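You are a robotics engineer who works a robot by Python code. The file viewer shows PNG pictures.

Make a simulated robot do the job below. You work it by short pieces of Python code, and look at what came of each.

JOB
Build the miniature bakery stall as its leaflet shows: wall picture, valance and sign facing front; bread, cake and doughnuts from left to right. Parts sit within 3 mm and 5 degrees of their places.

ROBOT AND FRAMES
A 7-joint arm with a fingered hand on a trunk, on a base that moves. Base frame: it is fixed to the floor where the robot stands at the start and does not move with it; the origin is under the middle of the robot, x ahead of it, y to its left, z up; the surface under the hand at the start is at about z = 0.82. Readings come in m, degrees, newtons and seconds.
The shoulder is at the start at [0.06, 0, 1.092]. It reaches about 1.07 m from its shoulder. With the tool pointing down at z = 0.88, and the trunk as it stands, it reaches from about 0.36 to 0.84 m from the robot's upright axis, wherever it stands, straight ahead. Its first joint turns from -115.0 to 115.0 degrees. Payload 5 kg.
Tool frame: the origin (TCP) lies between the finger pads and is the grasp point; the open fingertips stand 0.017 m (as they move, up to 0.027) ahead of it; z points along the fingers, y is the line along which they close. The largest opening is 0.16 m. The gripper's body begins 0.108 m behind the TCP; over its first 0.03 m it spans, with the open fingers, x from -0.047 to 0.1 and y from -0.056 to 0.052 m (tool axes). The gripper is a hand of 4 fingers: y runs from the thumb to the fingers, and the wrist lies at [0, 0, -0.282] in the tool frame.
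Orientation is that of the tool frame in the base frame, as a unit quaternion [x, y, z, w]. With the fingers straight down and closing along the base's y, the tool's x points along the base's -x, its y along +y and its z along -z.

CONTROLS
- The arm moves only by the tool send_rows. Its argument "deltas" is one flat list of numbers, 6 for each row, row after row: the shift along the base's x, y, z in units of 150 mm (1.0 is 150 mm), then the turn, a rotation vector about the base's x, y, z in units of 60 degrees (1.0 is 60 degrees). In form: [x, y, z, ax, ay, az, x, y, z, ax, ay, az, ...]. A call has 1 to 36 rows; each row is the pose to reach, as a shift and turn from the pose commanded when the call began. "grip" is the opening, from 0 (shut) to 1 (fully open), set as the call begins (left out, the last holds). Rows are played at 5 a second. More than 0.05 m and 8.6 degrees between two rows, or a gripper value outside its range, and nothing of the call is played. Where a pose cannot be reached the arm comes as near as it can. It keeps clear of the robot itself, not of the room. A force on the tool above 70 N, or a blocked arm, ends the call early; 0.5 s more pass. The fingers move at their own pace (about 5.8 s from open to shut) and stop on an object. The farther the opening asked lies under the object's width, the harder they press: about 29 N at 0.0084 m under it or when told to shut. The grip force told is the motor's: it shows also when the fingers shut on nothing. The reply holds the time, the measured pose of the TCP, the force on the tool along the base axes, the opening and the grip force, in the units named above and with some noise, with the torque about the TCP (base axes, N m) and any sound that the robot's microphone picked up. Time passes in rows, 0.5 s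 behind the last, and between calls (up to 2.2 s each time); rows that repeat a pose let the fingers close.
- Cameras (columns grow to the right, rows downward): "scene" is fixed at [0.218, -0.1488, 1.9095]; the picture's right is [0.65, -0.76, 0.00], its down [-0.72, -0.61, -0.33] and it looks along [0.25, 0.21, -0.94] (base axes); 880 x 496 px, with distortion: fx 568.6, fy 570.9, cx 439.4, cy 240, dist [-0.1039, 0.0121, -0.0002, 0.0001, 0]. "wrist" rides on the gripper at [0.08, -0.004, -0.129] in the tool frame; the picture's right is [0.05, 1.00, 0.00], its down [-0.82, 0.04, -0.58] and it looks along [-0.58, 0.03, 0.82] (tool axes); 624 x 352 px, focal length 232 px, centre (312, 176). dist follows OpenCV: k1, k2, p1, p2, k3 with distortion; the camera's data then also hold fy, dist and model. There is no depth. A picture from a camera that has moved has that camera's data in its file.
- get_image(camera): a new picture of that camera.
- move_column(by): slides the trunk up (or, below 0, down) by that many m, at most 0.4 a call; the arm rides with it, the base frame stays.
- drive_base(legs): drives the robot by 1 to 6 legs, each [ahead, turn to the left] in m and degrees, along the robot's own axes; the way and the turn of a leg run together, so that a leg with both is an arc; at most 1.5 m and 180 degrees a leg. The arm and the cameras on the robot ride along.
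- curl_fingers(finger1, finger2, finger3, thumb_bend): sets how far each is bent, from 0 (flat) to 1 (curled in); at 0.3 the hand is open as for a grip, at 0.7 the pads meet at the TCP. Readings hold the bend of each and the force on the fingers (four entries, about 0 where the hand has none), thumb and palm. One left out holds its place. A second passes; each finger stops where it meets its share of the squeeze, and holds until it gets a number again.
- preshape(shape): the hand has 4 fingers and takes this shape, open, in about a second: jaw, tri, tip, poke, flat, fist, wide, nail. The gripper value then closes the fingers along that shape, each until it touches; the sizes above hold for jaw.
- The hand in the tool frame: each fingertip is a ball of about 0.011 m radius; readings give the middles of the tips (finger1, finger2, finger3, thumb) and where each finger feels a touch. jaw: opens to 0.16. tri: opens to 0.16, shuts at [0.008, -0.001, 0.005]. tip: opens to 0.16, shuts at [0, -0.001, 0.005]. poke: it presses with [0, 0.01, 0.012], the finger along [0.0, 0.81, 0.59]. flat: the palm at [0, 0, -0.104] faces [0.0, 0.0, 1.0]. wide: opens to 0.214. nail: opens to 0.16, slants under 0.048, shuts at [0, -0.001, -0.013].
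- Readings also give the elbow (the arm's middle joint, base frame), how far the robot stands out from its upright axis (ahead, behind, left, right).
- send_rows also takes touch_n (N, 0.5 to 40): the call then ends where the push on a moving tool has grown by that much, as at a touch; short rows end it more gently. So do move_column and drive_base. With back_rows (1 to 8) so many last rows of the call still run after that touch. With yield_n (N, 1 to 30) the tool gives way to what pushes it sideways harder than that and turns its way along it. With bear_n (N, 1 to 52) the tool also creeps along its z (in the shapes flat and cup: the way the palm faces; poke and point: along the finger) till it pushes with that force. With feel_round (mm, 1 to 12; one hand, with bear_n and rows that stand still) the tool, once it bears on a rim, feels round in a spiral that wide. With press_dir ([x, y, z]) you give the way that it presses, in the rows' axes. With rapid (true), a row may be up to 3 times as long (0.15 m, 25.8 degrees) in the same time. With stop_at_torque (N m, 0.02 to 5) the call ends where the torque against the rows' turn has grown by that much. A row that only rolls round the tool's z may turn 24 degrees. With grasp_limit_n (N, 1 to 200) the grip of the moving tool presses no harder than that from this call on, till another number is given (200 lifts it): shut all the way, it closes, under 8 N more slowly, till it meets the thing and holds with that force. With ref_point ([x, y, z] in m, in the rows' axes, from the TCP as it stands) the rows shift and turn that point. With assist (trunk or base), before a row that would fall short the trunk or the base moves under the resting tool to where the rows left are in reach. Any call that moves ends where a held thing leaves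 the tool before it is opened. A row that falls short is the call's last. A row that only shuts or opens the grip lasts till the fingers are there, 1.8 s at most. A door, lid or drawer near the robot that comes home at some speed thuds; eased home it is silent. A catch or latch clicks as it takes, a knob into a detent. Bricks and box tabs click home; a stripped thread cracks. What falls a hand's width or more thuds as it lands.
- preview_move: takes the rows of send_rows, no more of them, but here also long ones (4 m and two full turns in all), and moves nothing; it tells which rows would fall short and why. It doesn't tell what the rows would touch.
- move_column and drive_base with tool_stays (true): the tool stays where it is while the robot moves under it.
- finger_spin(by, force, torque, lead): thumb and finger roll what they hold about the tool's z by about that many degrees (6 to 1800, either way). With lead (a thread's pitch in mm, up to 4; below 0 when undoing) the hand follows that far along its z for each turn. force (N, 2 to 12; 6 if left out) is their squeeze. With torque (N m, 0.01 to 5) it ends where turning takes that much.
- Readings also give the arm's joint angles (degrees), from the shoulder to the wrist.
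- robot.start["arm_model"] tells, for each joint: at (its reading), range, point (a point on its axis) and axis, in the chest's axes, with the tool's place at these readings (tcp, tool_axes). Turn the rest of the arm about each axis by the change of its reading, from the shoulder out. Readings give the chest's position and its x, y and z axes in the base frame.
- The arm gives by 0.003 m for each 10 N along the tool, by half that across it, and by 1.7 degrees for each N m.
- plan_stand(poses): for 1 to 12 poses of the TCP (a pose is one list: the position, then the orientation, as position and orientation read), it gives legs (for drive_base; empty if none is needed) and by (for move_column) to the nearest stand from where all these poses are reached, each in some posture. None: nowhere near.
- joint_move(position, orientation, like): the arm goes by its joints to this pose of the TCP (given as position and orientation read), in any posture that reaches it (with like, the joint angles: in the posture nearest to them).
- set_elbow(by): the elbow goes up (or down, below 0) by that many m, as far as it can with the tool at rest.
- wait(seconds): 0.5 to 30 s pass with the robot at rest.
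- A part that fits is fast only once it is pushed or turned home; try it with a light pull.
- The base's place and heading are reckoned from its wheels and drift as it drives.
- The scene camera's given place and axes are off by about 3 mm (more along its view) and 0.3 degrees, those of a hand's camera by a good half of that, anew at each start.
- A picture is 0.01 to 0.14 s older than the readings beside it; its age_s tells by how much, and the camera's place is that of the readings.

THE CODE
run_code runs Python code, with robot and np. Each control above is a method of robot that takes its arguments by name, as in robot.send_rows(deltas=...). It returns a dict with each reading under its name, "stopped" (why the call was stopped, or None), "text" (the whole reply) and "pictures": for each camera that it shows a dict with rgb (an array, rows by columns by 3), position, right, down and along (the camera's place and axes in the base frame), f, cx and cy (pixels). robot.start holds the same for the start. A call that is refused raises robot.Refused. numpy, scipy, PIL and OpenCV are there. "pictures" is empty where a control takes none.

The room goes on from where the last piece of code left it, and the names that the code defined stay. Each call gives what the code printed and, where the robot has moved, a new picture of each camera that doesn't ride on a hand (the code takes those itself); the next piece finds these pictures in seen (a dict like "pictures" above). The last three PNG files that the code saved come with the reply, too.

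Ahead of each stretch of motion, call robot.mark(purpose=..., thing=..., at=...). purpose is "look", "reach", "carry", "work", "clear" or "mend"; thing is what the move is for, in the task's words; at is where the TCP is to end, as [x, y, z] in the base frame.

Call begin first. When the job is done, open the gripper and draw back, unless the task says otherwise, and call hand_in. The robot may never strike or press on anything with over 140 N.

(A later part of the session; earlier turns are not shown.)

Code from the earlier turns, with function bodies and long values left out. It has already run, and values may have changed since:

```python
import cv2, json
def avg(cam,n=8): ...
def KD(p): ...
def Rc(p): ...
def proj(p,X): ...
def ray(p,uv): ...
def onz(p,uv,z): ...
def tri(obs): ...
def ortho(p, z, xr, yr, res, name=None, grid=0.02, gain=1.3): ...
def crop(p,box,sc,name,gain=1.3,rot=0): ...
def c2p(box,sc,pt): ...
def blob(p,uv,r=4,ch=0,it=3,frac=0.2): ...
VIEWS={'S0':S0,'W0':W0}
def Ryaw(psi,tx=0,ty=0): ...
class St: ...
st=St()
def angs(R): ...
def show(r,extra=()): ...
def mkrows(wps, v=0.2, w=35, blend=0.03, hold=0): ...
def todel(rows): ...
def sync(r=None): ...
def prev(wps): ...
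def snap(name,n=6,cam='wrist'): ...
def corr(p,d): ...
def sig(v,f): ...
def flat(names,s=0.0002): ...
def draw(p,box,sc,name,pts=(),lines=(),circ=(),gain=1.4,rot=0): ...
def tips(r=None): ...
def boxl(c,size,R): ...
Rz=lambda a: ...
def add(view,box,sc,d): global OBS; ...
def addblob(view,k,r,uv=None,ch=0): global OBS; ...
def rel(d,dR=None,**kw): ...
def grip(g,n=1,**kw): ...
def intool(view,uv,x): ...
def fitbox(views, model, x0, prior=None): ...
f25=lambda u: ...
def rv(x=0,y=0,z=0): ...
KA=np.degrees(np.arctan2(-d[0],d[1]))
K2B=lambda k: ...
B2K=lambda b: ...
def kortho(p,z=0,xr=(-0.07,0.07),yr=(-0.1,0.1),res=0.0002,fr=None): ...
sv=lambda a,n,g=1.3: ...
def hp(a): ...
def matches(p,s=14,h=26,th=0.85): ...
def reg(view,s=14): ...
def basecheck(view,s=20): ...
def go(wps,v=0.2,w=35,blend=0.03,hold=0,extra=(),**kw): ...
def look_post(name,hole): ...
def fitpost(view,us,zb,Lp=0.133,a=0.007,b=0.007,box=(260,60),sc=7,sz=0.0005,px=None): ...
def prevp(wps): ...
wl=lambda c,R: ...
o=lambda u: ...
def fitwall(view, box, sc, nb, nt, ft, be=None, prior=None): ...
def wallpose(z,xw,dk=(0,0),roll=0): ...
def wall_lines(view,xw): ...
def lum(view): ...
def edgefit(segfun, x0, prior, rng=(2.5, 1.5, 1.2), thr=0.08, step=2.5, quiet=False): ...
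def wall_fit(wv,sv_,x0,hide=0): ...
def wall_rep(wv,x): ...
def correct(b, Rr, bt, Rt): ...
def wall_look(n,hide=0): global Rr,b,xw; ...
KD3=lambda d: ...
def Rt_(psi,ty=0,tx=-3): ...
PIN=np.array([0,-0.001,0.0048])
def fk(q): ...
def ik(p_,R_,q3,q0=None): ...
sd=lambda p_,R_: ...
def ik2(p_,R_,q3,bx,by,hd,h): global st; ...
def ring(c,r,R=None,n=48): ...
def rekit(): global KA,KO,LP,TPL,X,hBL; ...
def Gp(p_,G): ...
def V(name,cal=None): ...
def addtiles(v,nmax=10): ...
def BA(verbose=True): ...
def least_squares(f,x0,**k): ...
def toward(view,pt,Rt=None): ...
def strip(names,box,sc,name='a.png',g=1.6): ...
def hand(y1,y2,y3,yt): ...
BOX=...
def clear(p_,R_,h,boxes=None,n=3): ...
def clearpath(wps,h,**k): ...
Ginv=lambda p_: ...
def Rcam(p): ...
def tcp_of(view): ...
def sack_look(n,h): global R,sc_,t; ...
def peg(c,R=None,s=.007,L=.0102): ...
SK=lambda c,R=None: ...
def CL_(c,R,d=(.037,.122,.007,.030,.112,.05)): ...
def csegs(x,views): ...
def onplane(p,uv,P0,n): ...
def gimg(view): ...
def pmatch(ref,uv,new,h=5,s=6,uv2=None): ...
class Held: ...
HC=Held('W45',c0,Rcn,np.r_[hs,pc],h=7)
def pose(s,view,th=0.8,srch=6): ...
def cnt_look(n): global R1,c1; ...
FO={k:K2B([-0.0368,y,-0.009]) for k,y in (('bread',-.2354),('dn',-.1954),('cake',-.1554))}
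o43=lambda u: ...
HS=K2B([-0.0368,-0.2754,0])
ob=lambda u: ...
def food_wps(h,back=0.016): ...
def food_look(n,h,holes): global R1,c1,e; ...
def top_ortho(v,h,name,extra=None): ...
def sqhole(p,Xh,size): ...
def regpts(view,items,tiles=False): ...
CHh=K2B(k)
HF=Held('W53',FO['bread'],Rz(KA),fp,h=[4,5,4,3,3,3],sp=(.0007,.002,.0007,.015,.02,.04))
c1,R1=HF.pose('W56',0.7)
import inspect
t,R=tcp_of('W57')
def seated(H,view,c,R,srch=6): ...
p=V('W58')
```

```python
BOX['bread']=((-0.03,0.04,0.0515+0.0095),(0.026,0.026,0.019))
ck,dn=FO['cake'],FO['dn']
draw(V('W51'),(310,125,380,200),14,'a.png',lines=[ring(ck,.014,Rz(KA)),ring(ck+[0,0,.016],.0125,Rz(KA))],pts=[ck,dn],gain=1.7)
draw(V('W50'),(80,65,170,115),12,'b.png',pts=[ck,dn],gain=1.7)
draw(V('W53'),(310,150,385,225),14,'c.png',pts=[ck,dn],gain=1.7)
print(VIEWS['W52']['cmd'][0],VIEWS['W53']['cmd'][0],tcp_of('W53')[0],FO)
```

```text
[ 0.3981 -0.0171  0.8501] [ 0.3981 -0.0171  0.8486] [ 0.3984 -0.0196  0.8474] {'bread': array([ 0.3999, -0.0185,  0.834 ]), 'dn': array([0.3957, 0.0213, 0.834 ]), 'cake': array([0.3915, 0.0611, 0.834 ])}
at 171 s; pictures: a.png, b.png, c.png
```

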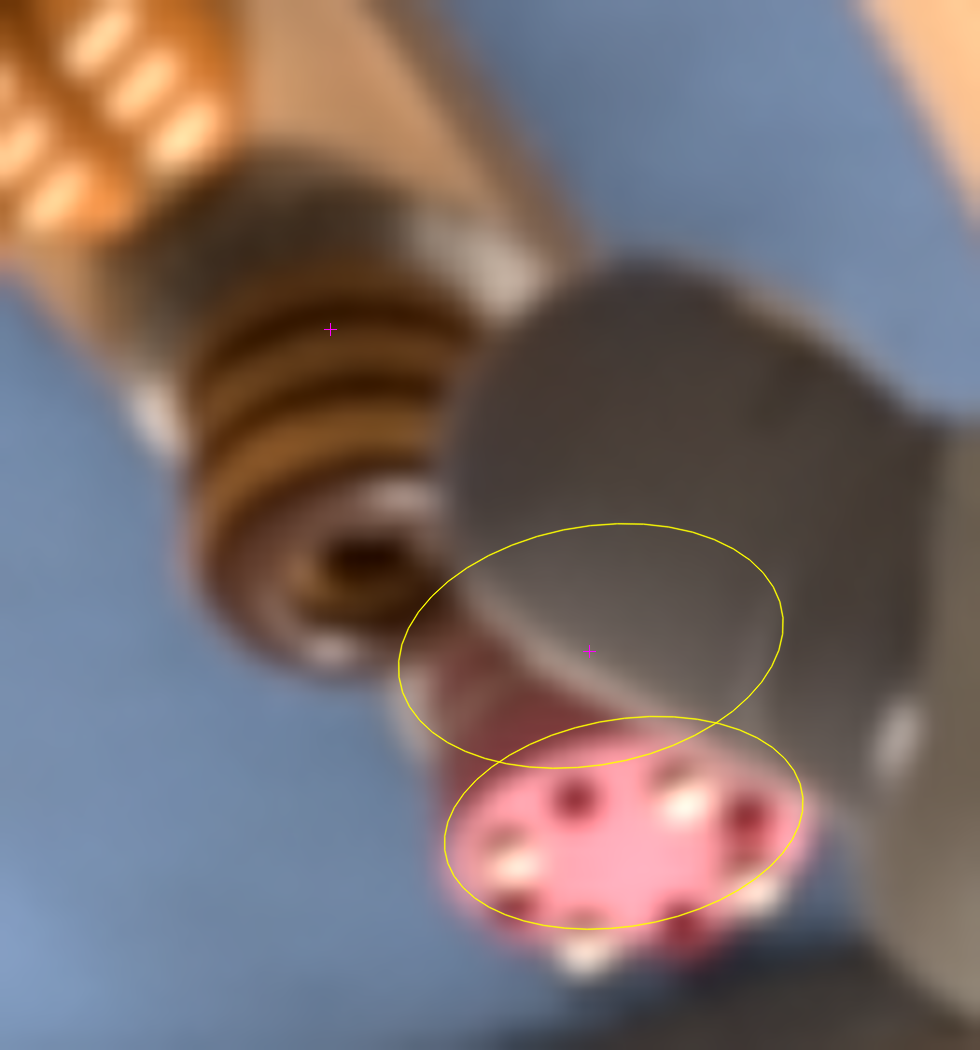

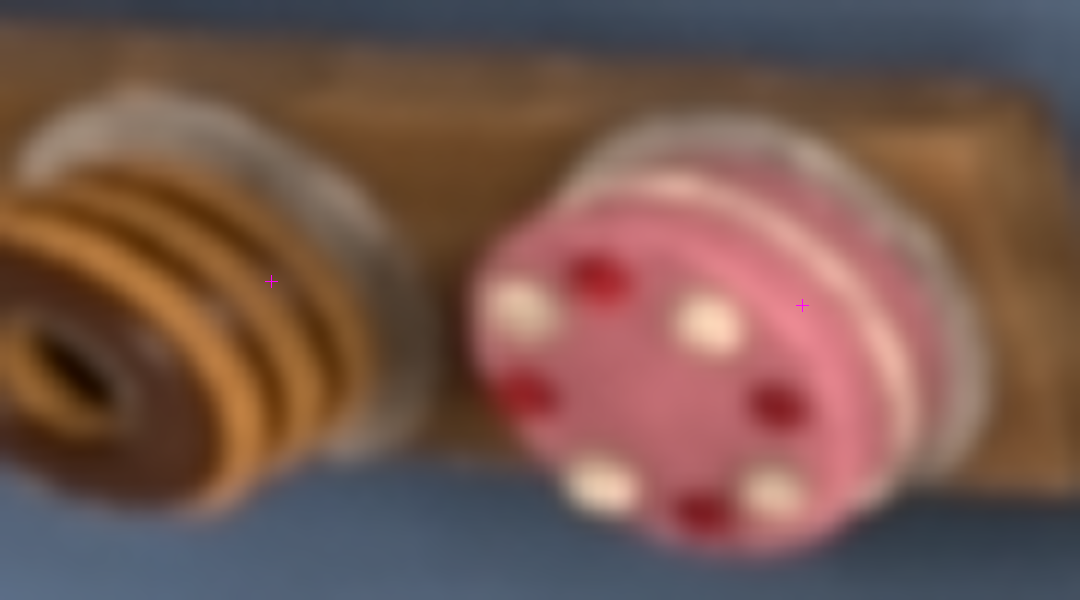

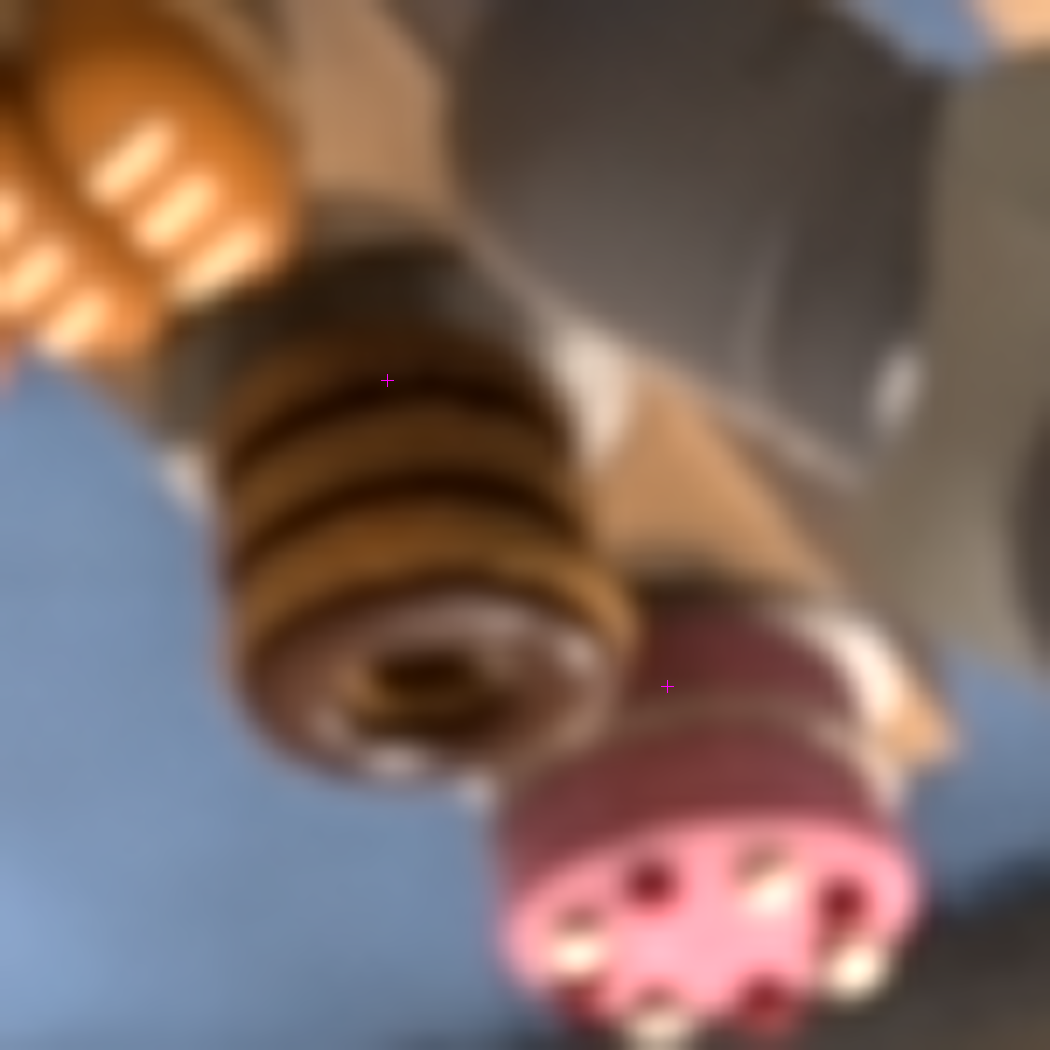

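```python
Rf=Rt_(KA+54,-16)
pg=ck+[0,0,0.013]-Rf.apply(PIN)
pgc=pg+np.array([-0.0003,0.0025,0.0010])
ho=hand(.125,.029,.125,-.032)
wps=[(st.p+[0,0,0.024]+KD3([-0.002,0,0]),st.R),(np.r_[K2B([-0.046,-0.05,0])[:2],st.p[2]+0.026],Rf),(np.r_[K2B([-0.046,-0.125,0])[:2],st.p[2]+0.012],Rf),(pgc+[0,0,0.045],Rf),(pgc+[0,0,0.02],Rf)]
print(clearpath(wps,ho)); print(clear(pg,Rf,ho,n=6))
print(robot.preview_move(deltas=todel(wps+[(pgc,Rf)]))['text'][:400])
for h in CHh[1:]:
    print(clear(h+[0,0,0.013]-Rf.apply(PIN),Rf,ho,n=6))
```

```text
[(1.5, ('bread', 'f2')), (2.5, ('bread', 'th')), (3.2, ('wall', 'th')), (4.3, ('cake', 'th'))]
[(0.1, 'dn', 'th'), (0.5, 'cake', 'th'), (3.6, 'tray', 'th'), (9.7, 'table', 'th'), (29.3, 'stand', 'th'), (38.8, 'floor', 'f2')]
every row is in reach
fingertips at the last pose, as now bent (base frame): [[0.265, 0.094, 0.865], [0.365, 0.078, 0.848], [0.294, 0.144, 0.882], [0.418, 0.048, 0.847]]
[(1.9, 'counter', 'th'), (4.6, 'bread', 'f2'), (5.5, 'pBR', 'th'), (6.5, 'wall', 'th'), (28.0, 'sack', 'th'), (51.7, 'floor', 'th')]
[(2.0, 'counter', 'th'), (4.4, 'pBR', 'th'), (14.1, 'wall', 'th'), (38.8, 'bread', 'f2'), (51.7, 'floor', 'th'), (59.7, 'sack', 'f2')]
at 171 s; pictures: scene
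```

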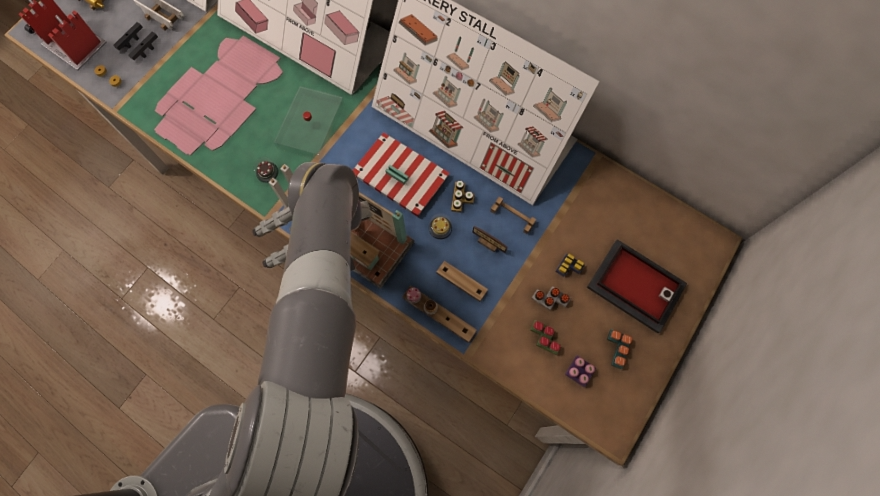

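```python
wps[0]=(st.p+[0,0,0.024]+KD3([-0.004,-0.002,0]),st.R); print(clearpath(wps,ho))
robot.mark(purpose='reach',thing='cake',at=pg.tolist())
r=go(wps,v=[0.06,0.15,0.15,0.15,0.08],blend=0.012)
snap('W59',10); snap('S59',4,cam='scene')
regpts('W59',[(FO['bread'],.0064),(HS,.0085)])
draw(V('W59'),(250,60,380,200),8,'a.png',lines=[ring(ck,.014,Rz(KA)),ring(ck+[0,0,.018],.0125,Rz(KA))],pts=[ck,dn,FO['bread'],HS],gain=1.7)
print(tcp_of('W59')[0]-pg)
```

```text
[(1.5, ('bread', 'th')), (3.5, ('wall', 'th')), (4.3, ('cake', 'th')), (6.5, ('counter', 'th'))]
t 174.1 stop None pos [0.3899 0.0621 0.8722] ang [ 60.8   -2.94 -16.11] F [-0.5, 0.0, -0.8] T [-0.02, -0.01, 0.0] w 0.0373 ff 0.0
   q [54.6, 30.0, 61.5, 124.2, -29.5, 41.3, -144.2] elbow [0.0891, -0.1495, 1.3909] fingerF [0.0, 0.0, 0.0, 0.0, 0.0, 0.0]
code92:8: RuntimeWarning: invalid value encountered in scalar divide
  d.append(w-((lo@i)/lo.sum()+(hi@i)/hi.sum())/2*res)
Traceback (most recent call last):
  File "code101", line 5, in <module>
    regpts('W59',[(FO['bread'],.0064),(HS,.0085)])
    ~~~~~~^^^^^^^^^^^^^^^^^^^^^^^^^^^^^^^^^^^^^^^^
  File "code92", line 12, in regpts
    CAL['v'].pop(view,None); p=V(view); X3=[a for a,_ in items]; uv=[proj(p,sqhole(p,a,r_))[0] for a,r_ in items]
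                                                                            ~~~~~~^^^^^^^^
  File "code92", line 5, in sqhole
    a=np.log(np.clip(kortho(p,z=k[2],xr=(k[0]-w,k[0]+w),yr=(k[1]-w,k[1]+w),res=res),0,255)@[.299,.587,.114]+25); n=len(a)//2; m=int(size*.25/res); d=[]
                     ~~~~~~^^^^^^^^^^^^^^^^^^^^^^^^^^^^^^^^^^^^^^^^^^^^^^^^^^^^^^^^
  File "code21", line 9, in kortho
    xs=np.arange(xr[1],xr[0],-res); ys=np.arange(yr[1],yr[0],-res); Y,X_=np.meshgrid(ys,xs)
ValueError: arange: cannot compute length
at 174 s; pictures: scene
```

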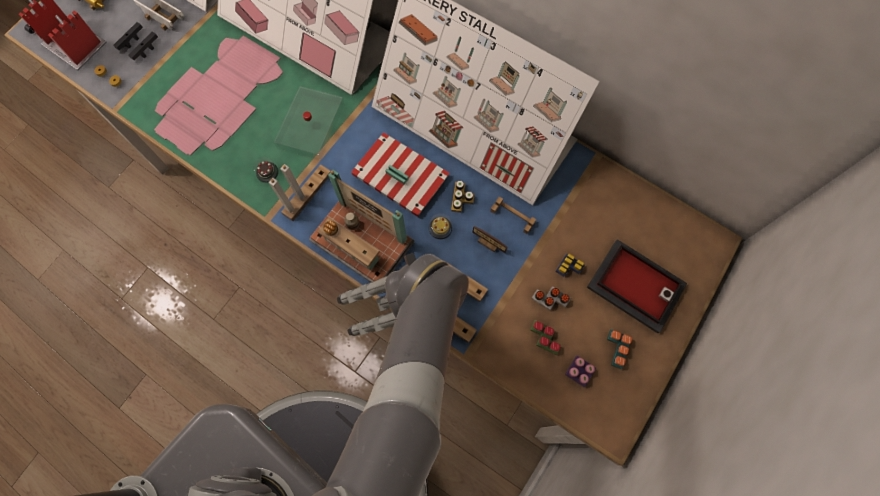

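```python
draw(V('W59'),(220,30,380,200),7,'a.png',lines=[ring(ck,.014,Rz(KA)),ring(ck+[0,0,.018],.0125,Rz(KA))],pts=[ck,dn,FO['bread'],HS],gain=1.7)
print(tcp_of('W59')[0]-pg)
```

```text
[ 0.0004 -0.0003  0.0208]
at 174 s; pictures: a.png
```

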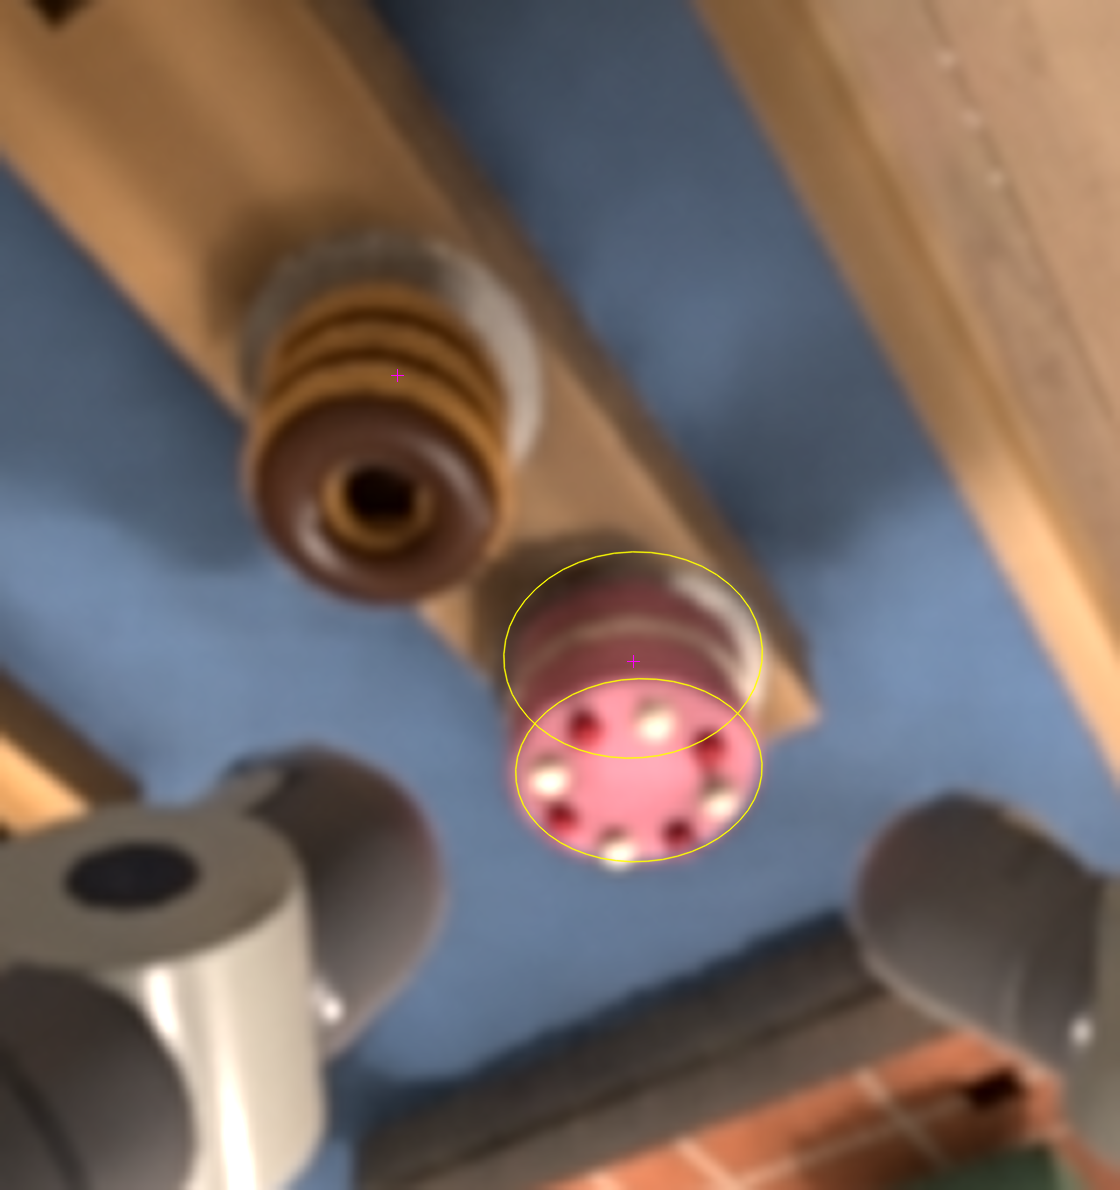

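```python
regpts('W59',[(FO['bread'],.0064)],tiles=True); print(tcp_of('W59')[0]-pg)
q,Rq=toward('W59',pg)
r=go([(q,st.R)],v=0.03,touch_n=3)
snap('W60',12); regpts('W60',[(FO['bread'],.0064)],tiles=True); print(tcp_of('W60')[0]-pg)
draw(V('W60'),(260,100,360,190),11,'a.png',lines=[ring(ck,.014,Rz(KA)),ring(ck+[0,0,.018],.0125,Rz(KA))],pts=[ck,dn,FO['bread'],HS],gain=1.7)
```

```text
regpts W59 7 off px [[-1.0, 0.0]] corr [ 0.4 -0.  -0.1 -0.9 -0.5  1.9] res [ 0. -0.]
[ 0.     -0.0001  0.0209]
t 175.5 stop None pos [0.3911 0.062  0.8521] ang [ 60.85  -2.89 -15.97] F [-0.3, -0.2, -0.3] T [0.0, -0.04, 0.0] w 0.0373 ff 0.1
   q [51.9, 31.9, 58.4, 124.8, -31.2, 38.3, -141.9] elbow [0.1014, -0.1522, 1.3801] fingerF [0.0, 0.0, 0.0, 0.1, 0.1, 0.0]
regpts W60 7 off px [[-1.7, 0.6]] corr [ 0.6 -0.2  0.  -0.8 -0.7  3.3] res [ 0. -0.]
[-0.0001 -0.0002 -0.0001]
at 176 s; pictures: scene, a.png
```

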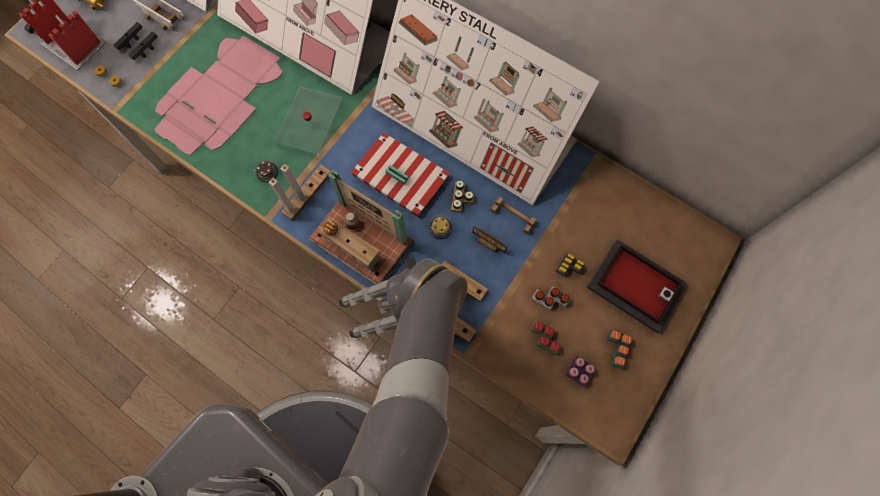

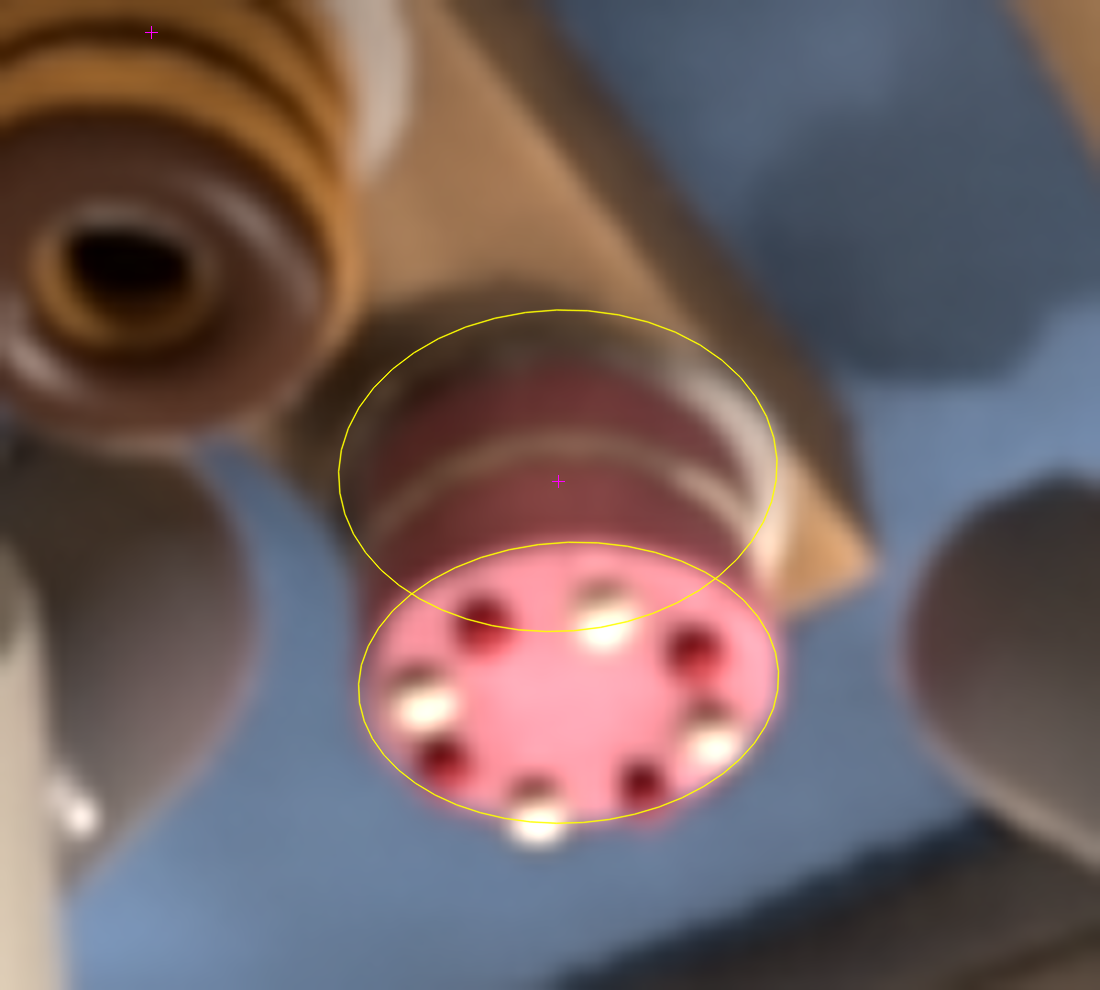

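```python
p=V('W60'); us=[(487,625),(605,618),(693,650),(712,742),(640,783),(537,812),(441,760),(424,700)]
pts=[onz(p,c2p((260,100),11,u),ck[2]+0.0195) for u in us]
HC=Held('W60',ck,Rz(KA),pts,h=4,sp=(.0007,.002,.0007,.015,.02,.04)); HB=HF; HF=HC
r=grip(0,1,grasp_limit_n=8)
snap('W61',12); regpts('W61',[(FO['bread'],.0064)],tiles=True); c1,R1=HF.pose('W61',0.7); print(np.round((B2K(c1)-B2K(ck))*1e3,1),np.round((R1*Rz(-KA)).as_rotvec(degrees=True),1))
print(st.last['text'])
draw(V('W61'),(260,100,360,190),11,'a.png',lines=[ring(c1,.014,R1),ring(c1+R1.apply([0,0,.018]),.0125,R1)],pts=[ck,dn],gain=1.7)
```

```text
Traceback (most recent call last):
  File "code104", line 3, in <module>
    HC=Held('W60',ck,Rz(KA),pts,h=4,sp=(.0007,.002,.0007,.015,.02,.04)); HB=HF; HF=HC
  File "code82", line 17, in __init__
    s.ref=ref; t,Rt=tcp_of(ref); s.c=Rt.inv().apply(c-t); s.R=Rt.inv()*R; s.P=Rt.inv().apply(np.array(pts)-t); s.uv=proj(V(ref),pts); s.h=h; s.sp=np.array(sp)
                                                                              ~~~~~~~~~~~~~~^^^^^^^^^^^^^^^^^
ValueError: Expected input of shape (3,) or (P, 3), got (8, 1, 3).
at 176 s; pictures: none, as the robot has not moved
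```

```python
pts=np.array(pts).reshape(-1,3)
HC=Held('W60',ck,Rz(KA),pts,h=4,sp=(.0007,.002,.0007,.015,.02,.04)); HB=HF; HF=HC
r=grip(0,1,grasp_limit_n=8)
snap('W61',12); regpts('W61',[(FO['bread'],.0064)],tiles=True); c1,R1=HF.pose('W61',0.7); print(np.round((B2K(c1)-B2K(ck))*1e3,1),np.round((R1*Rz(-KA)).as_rotvec(degrees=True),1))
print(st.last['text'])
draw(V('W61'),(260,100,360,190),11,'a.png',lines=[ring(c1,.014,R1),ring(c1+R1.apply([0,0,.018]),.0125,R1)],pts=[ck,dn],gain=1.7)
```

```text
t 177.0 stop None pos [0.3914 0.0619 0.852 ] ang [ 60.85  -2.89 -15.97] F [0.9, -0.9, -0.3] T [-0.01, -0.04, 0.0] w 0.0192 ff 8.3
   q [51.9, 31.8, 58.4, 124.8, -31.2, 38.2, -141.9] elbow [0.1014, -0.1522, 1.3801] fingerF [0.0, 6.9, 0.0, 0.0, 7.7, 0.0]
   fingertips [[0.0299, 0.1103, -0.0037], [0.0002, 0.0203, 0.0059], [-0.0302, 0.1131, -0.006], [-0.0001, -0.0231, 0.005]]
regpts W61 6 off px [[-1.6, 0.5]] corr [ 0.6 -0.1 -0.1 -0.7 -0.5  3.1] res [ 0. -0.]
track 8 / 8 slip mm [ 0.3  1.2 -0.9] deg [ 0.5 -0.  -0.1] rms 0.12
[-0.9 -0.1  0.8] [-0.3 -0.5 -0. ]
t: 177.0
position: [0.3914, 0.0619, 0.852]
orientation: [-0.498, 0.855, 0.092, 0.107]
force: [0.9, -0.9, -0.3]
mean force: [0.44, -0.31, 0.09]
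wrist_torque: [-0.01, -0.04, 0.0]
gripper_width: 0.0192
finger_force: 8.3
shape: tip
bend: [0.12, 0.65, 0.12, 0.65]
finger forces: [0.0, 6.9, 0.0, 0.0, 7.7, 0.0]
fingertips: [[0.0299, 0.1103, -0.0037], [0.0002, 0.0203, 0.0059], [-0.0302, 0.1131, -0.006], [-0.0001, -0.0231, 0.005]]
touch: [-, [-0.0014, 0.0122, 0.0059], -, [-0.0006, -0.0124, 0.0057]]
joint angles: [51.9, 31.8, 58.4, 124.8, -31.2, 38.2, -141.9]
elbow: [0.1014, -0.1522, 1.3801]
joints allow a turn about the tool's z of: [360.0, -50.0]
trunk travel left (down, up): [-0.672, 0.318]
robot x, y, heading: [-0.1221, 0.0011, -0.0]
stands out: [0.584, 0.302, 0.345, 0.345]
chest position: [-0.1233, 0.0003, 1.0628]
chest axes: [[1.0, 0.0008, -0.0001], [-0.0008, 1.0, 0.0], [0.0001, 0.0, 1.0]]
at 177 s; pictures: scene, a.png
```

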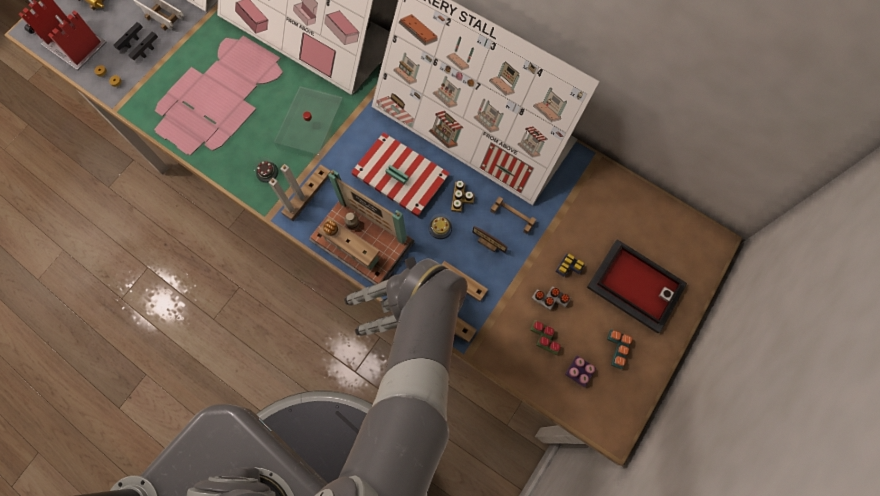

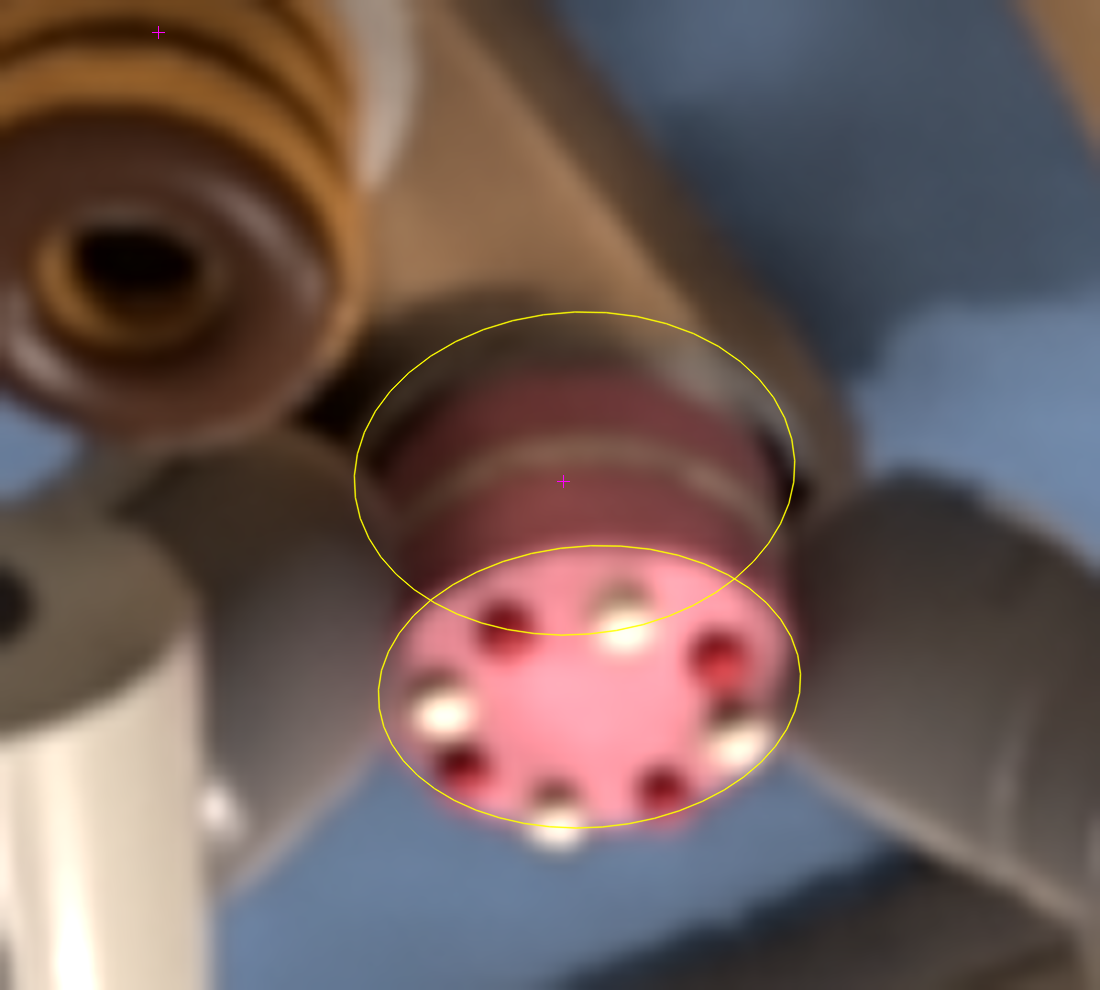

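```python
hc=hand(.11,.02,.11,-.023)
w=food_wps(CHh[1]); w=[(a+KD3([0,-0.0008,0]),b) for a,b in w]
up=[(st.p+[0,0,0.012],st.R),(st.p+[0,0,0.05],st.R)]
bx={k:v for k,v in BOX.items() if k!='cake'}
print(clearpath(up+w,hc,boxes=bx), st.p-tcp_of('W61')[0])
robot.mark(purpose='carry',thing='cake',at=(w[-1][0]-[0,0,0.0115]).tolist())
r=go(up+w,v=[0.02,0.08,0.12,0.12,0.06,0.03],blend=0.01)
food_look(62,CHh[1],[(CHh[2],.0064)])
```

```text
[(-1.1, ('dn', 'th')), (3.5, ('tray', 'th')), (3.8, ('bread', 'f2')), (9.8, ('wall', 'th'))] [-0.0005  0.0031  0.0002]
t 180.7 stop None pos [0.3809 0.2172 0.925 ] ang [ 60.77  -3.46 -16.15] F [0.7, 1.0, -0.7] T [-0.04, -0.02, 0.04] w 0.0192 ff 8.4
   q [36.0, 25.3, 63.7, 119.3, -27.8, 44.9, -127.0] elbow [0.1033, -0.0774, 1.4066] fingerF [0.0, 7.3, 0.0, 0.0, 7.4, 0.0]
regpts W62 5 off px [[-0.6, 0.3]] corr [ 0.3 -0.4  0.2 -1.4 -0.1 -0.2] res [ 0.  -0.1]
track 8 / 8 slip mm [ 0.4  1.3 -1.1] deg [0.6 0.4 0.2] rms 0.16
peg tip - hole mm [0.6 0.4 4.3] rot [-0.2  0.1 -0.3]
at 181 s; pictures: scene, a.png
```

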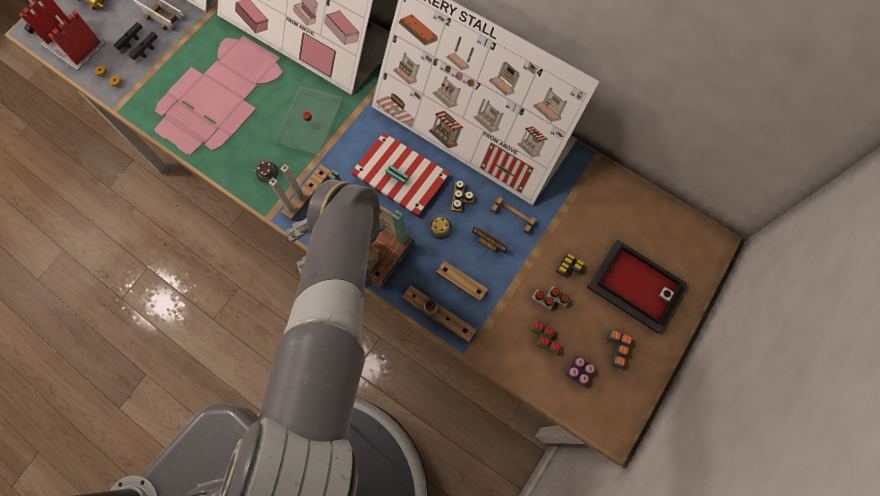

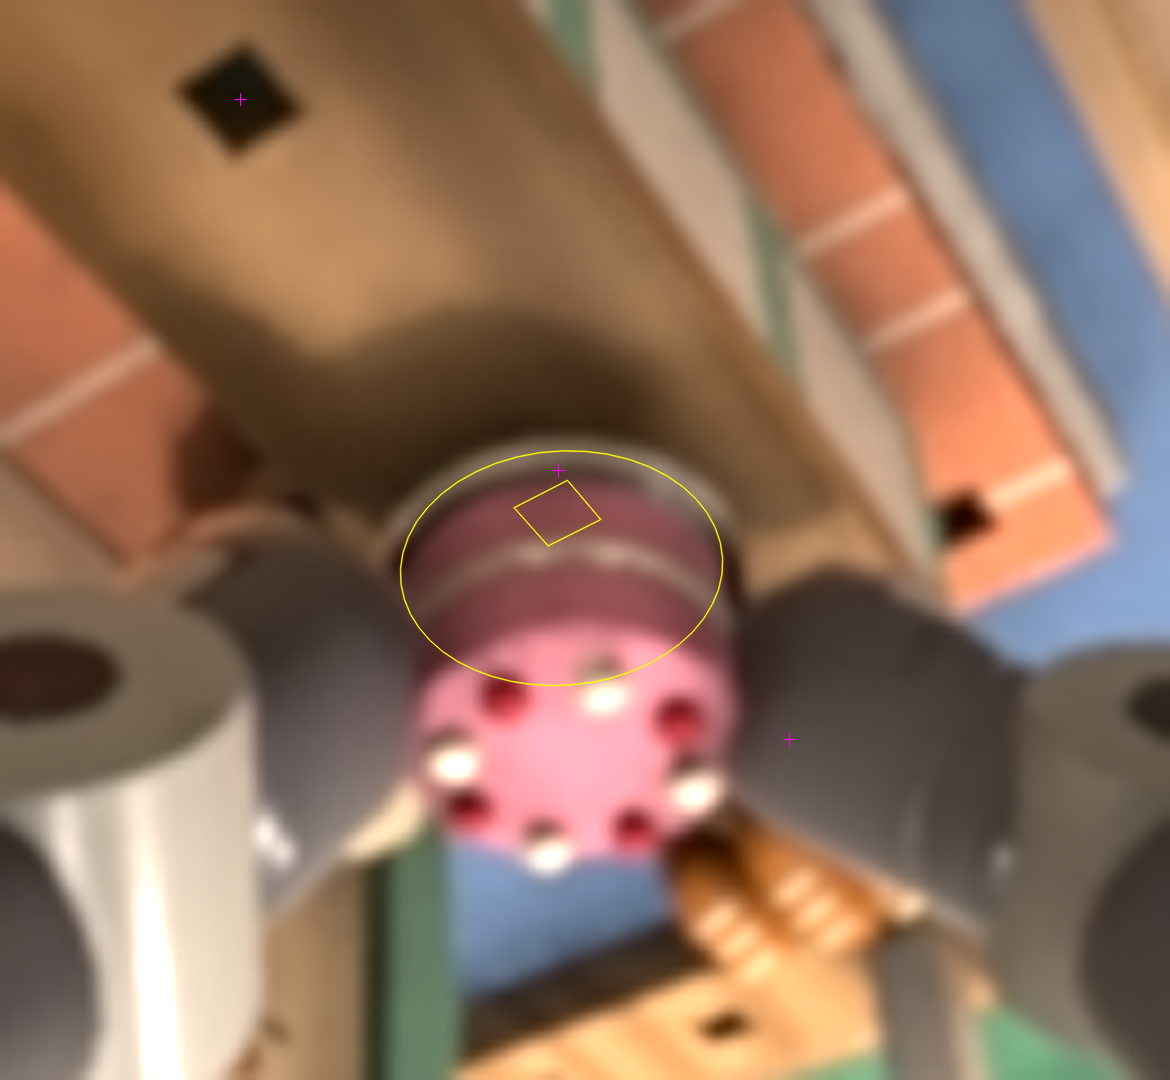

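```python
q=st.p+KD3([-0.0004,-0.0005,-0.002]); z0=st.p[2]
r=go([(q,st.R),(q-[0,0,0.0105],st.R)],v=[0.008,0.012],touch_n=3,extra=['fingertips'])
print('went down',z0-st.p[2])
food_look(63,CHh[1],[(CHh[2],.0064)])
```

```text
t 182.9 stop stopped in row 8: the force on the tool changed by as much as was asked; the commanded pose now lies on the row's line, as far along as the tool got pos [0.3809 0.2168 0.9128] ang [ 60.85  -3.55 -16.23] F [0.7, -0.4, 0.4] T [0.01, 0.0, 0.03] w 0.0194 ff 8.3
   q [35.1, 26.2, 62.5, 120.0, -28.5, 43.2, -126.0] elbow [0.1101, -0.0804, 1.4042] fingerF [0.1, 8.4, 0.1, 0.1, 9.0, 0.0]
   fingertips [[0.03, 0.0936, 0.0039], [0.0002, 0.0203, 0.0059], [-0.0299, 0.0936, 0.0055], [-0.0001, -0.0231, 0.005]]
went down 0.011583331707305522
regpts W63 5 off px [[2.1, -1.1]] corr [-1.5  0.3  1.  -0.5  0.5  1.5] res [-0.1  0. ]
track 8 / 8 slip mm [ 0.2  1.3 -0.8] deg [0.4 0.9 0.1] rms 0.18
peg tip - hole mm [ 0.5  0.  -7.4] rot [-0.6  0.4 -0. ]
at 183 s; pictures: scene, a.png
```

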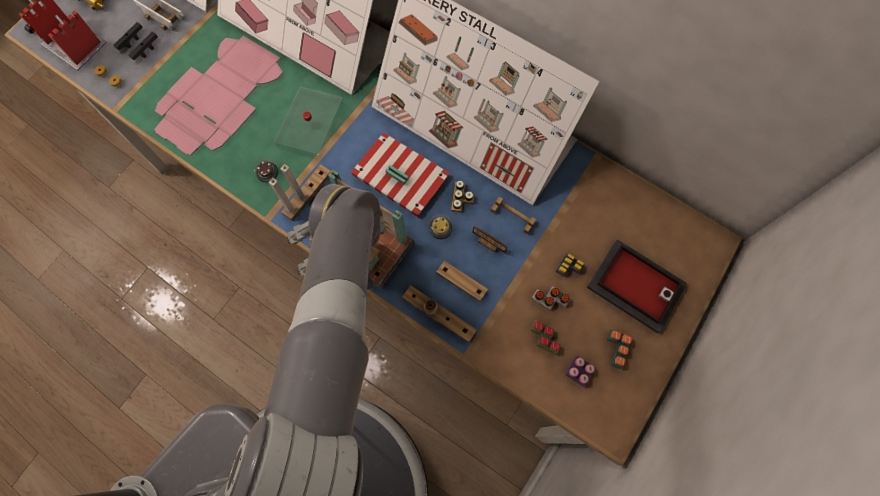

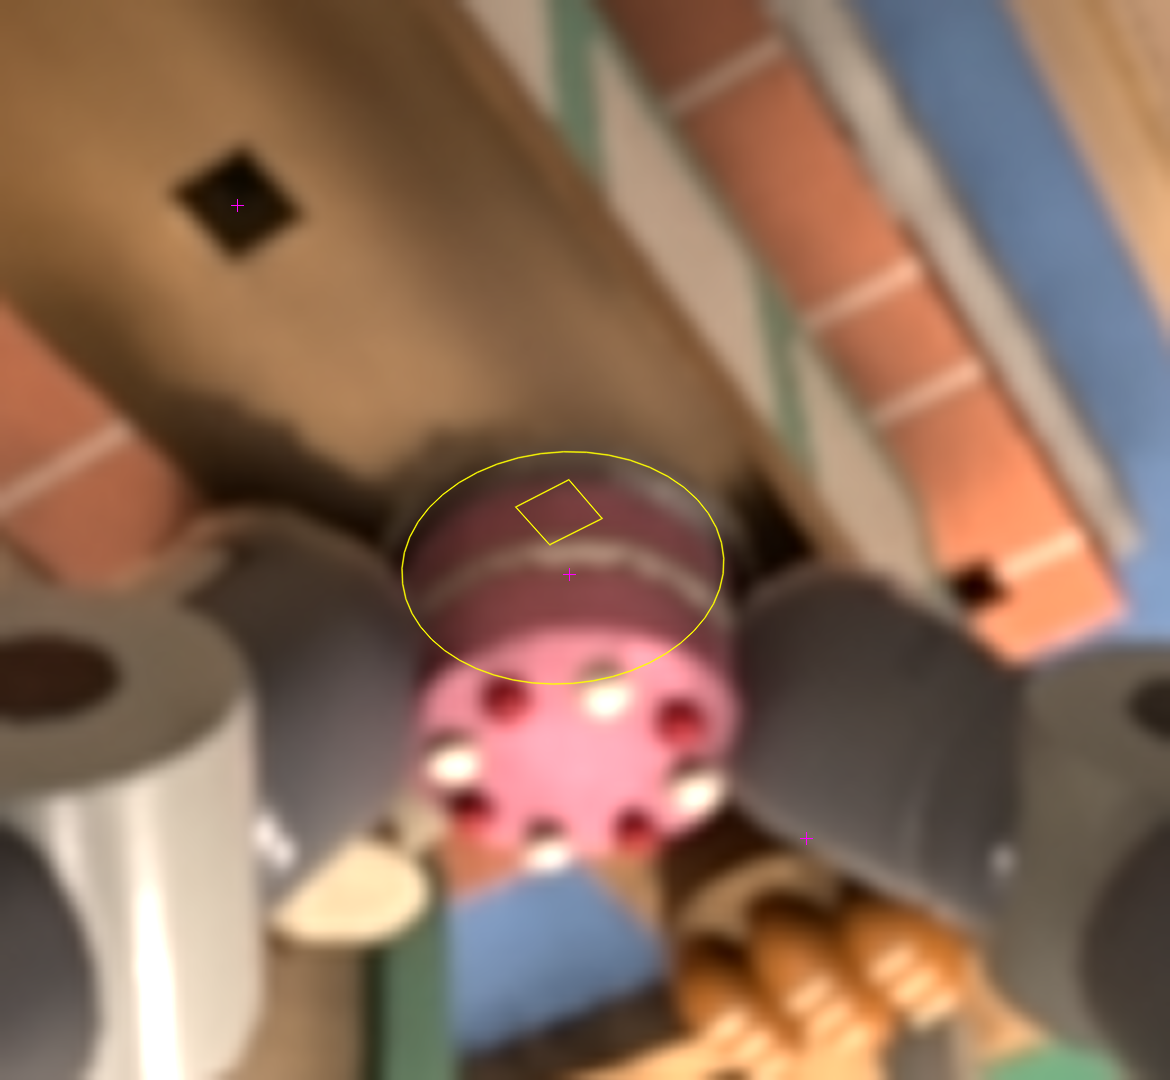

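```python
robot.mark(purpose='clear',thing='cake',at=(st.p+[0,0,0.026]).tolist())
r=grip(0.035,1)
snap('W64',10); regpts('W64',[(CHh[2],.0064)],tiles=True); print(seated(HC,'W64',CHh[1],Rz(KA)))
BOX['cake']=((-0.03,0.0,0.0515+0.011),(0.025,0.025,0.022))
pg=dn+[0,0,0.0135]-Rf.apply(PIN); pgc=pg+np.array([-0.0004,0.0028,0.0003])
ho=hand(.125,.028,.125,-.0305)
wps=[(st.p+[0,0,0.026]+KD3([-0.003,-0.001,0]),st.R),(np.r_[K2B([-0.046,-0.06,0])[:2],st.p[2]+0.028],Rf),(np.r_[K2B([-0.046,-0.125,0])[:2],st.p[2]+0.014],Rf),(pgc+[0,0,0.045],Rf),(pgc+[0,0,0.02],Rf),(pgc,Rf)]
print(clearpath(wps,ho))
```

```text
t 184.4 stop None pos [0.3809 0.2168 0.9127] ang [ 60.77  -3.46 -16.15] F [-0.1, -0.2, -0.9] T [0.0, 0.01, 0.0] w 0.0334 ff 0.1
   q [35.0, 26.2, 62.5, 120.0, -28.5, 43.2, -125.9] elbow [0.1101, -0.0804, 1.4042] fingerF [0.0, 0.1, 0.0, 0.0, 0.1, 0.0]
   fingertips [[0.0299, 0.1249, -0.0148], [0.0004, 0.0284, 0.0074], [-0.0305, 0.1202, -0.0108], [0.0009, -0.031, 0.0046]]
regpts W64 5 off px [[1.5, -0.8]] corr [-0.9  0.1  0.5 -1.3  0.  -0.5] res [-0. -0.]
[(0.25, -1.0, 0.99), (-0.25, -1.0, 0.95), (0.25, -1.25, 0.98), (0.25, -1.5, 0.89), (0.25, -1.0, 0.83), (0.5, -1.0, 0.91), (0.5, -1.0, 0.9), (0.0, -1.0, 0.96)]
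[(-1.6, ('dn', 'th')), (-0.5, ('cake', 'th')), (3.4, ('tray', 'th')), (3.5, ('bread', 'f2'))]
at 184 s; pictures: scene
```

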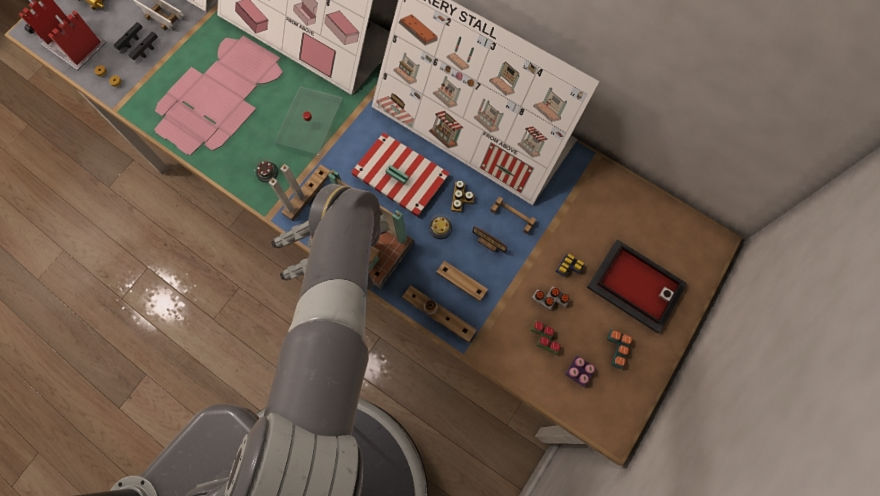

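```python
robot.mark(purpose='reach',thing='doughnuts',at=pg.tolist())
r=go(wps,v=[0.06,0.15,0.15,0.15,0.08,0.035],blend=0.012)
snap('W65',12); snap('S65',4,cam='scene')
p=V('W65'); print(proj(p,[FO['bread'],HS,ck]))
try: regpts('W65',[(FO['bread'],.0064),(ck,.0064)])
except Exception as ex: print(ex)
draw(V('W65'),(250,80,380,200),9,'a.png',lines=[ring(dn,.014,Rz(KA)),ring(dn+[0,0,.018],.011,Rz(KA))],pts=[ck,dn,FO['bread'],HS],gain=1.7)
print(tcp_of('W65')[0]-pg)
```

```text
t 187.9 stop None pos [0.3934 0.0236 0.8525] ang [ 60.86  -2.99 -16.03] F [-0.7, 0.1, -0.5] T [0.0, 0.03, -0.02] w 0.0334 ff 0.0
   q [57.5, 33.6, 59.6, 123.7, -33.0, 40.9, -146.5] elbow [0.0894, -0.1754, 1.3743] fingerF [0.1, 0.0, 0.0, 0.0, 0.0, 0.0]
[[273.6638  97.7836]
 [218.0875  34.9108]
 [337.3944 169.8814]]
regpts W65 2 off px [[-1.9, 2.9], [-1.7, 2.3]] corr [ 0.8 -1.4 -0.1  2.1  2.8 -1. ] res [-0.   0.   0.1 -0.1]
[-0.0003  0.0013 -0.001 ]
at 188 s; pictures: scene, a.png
```

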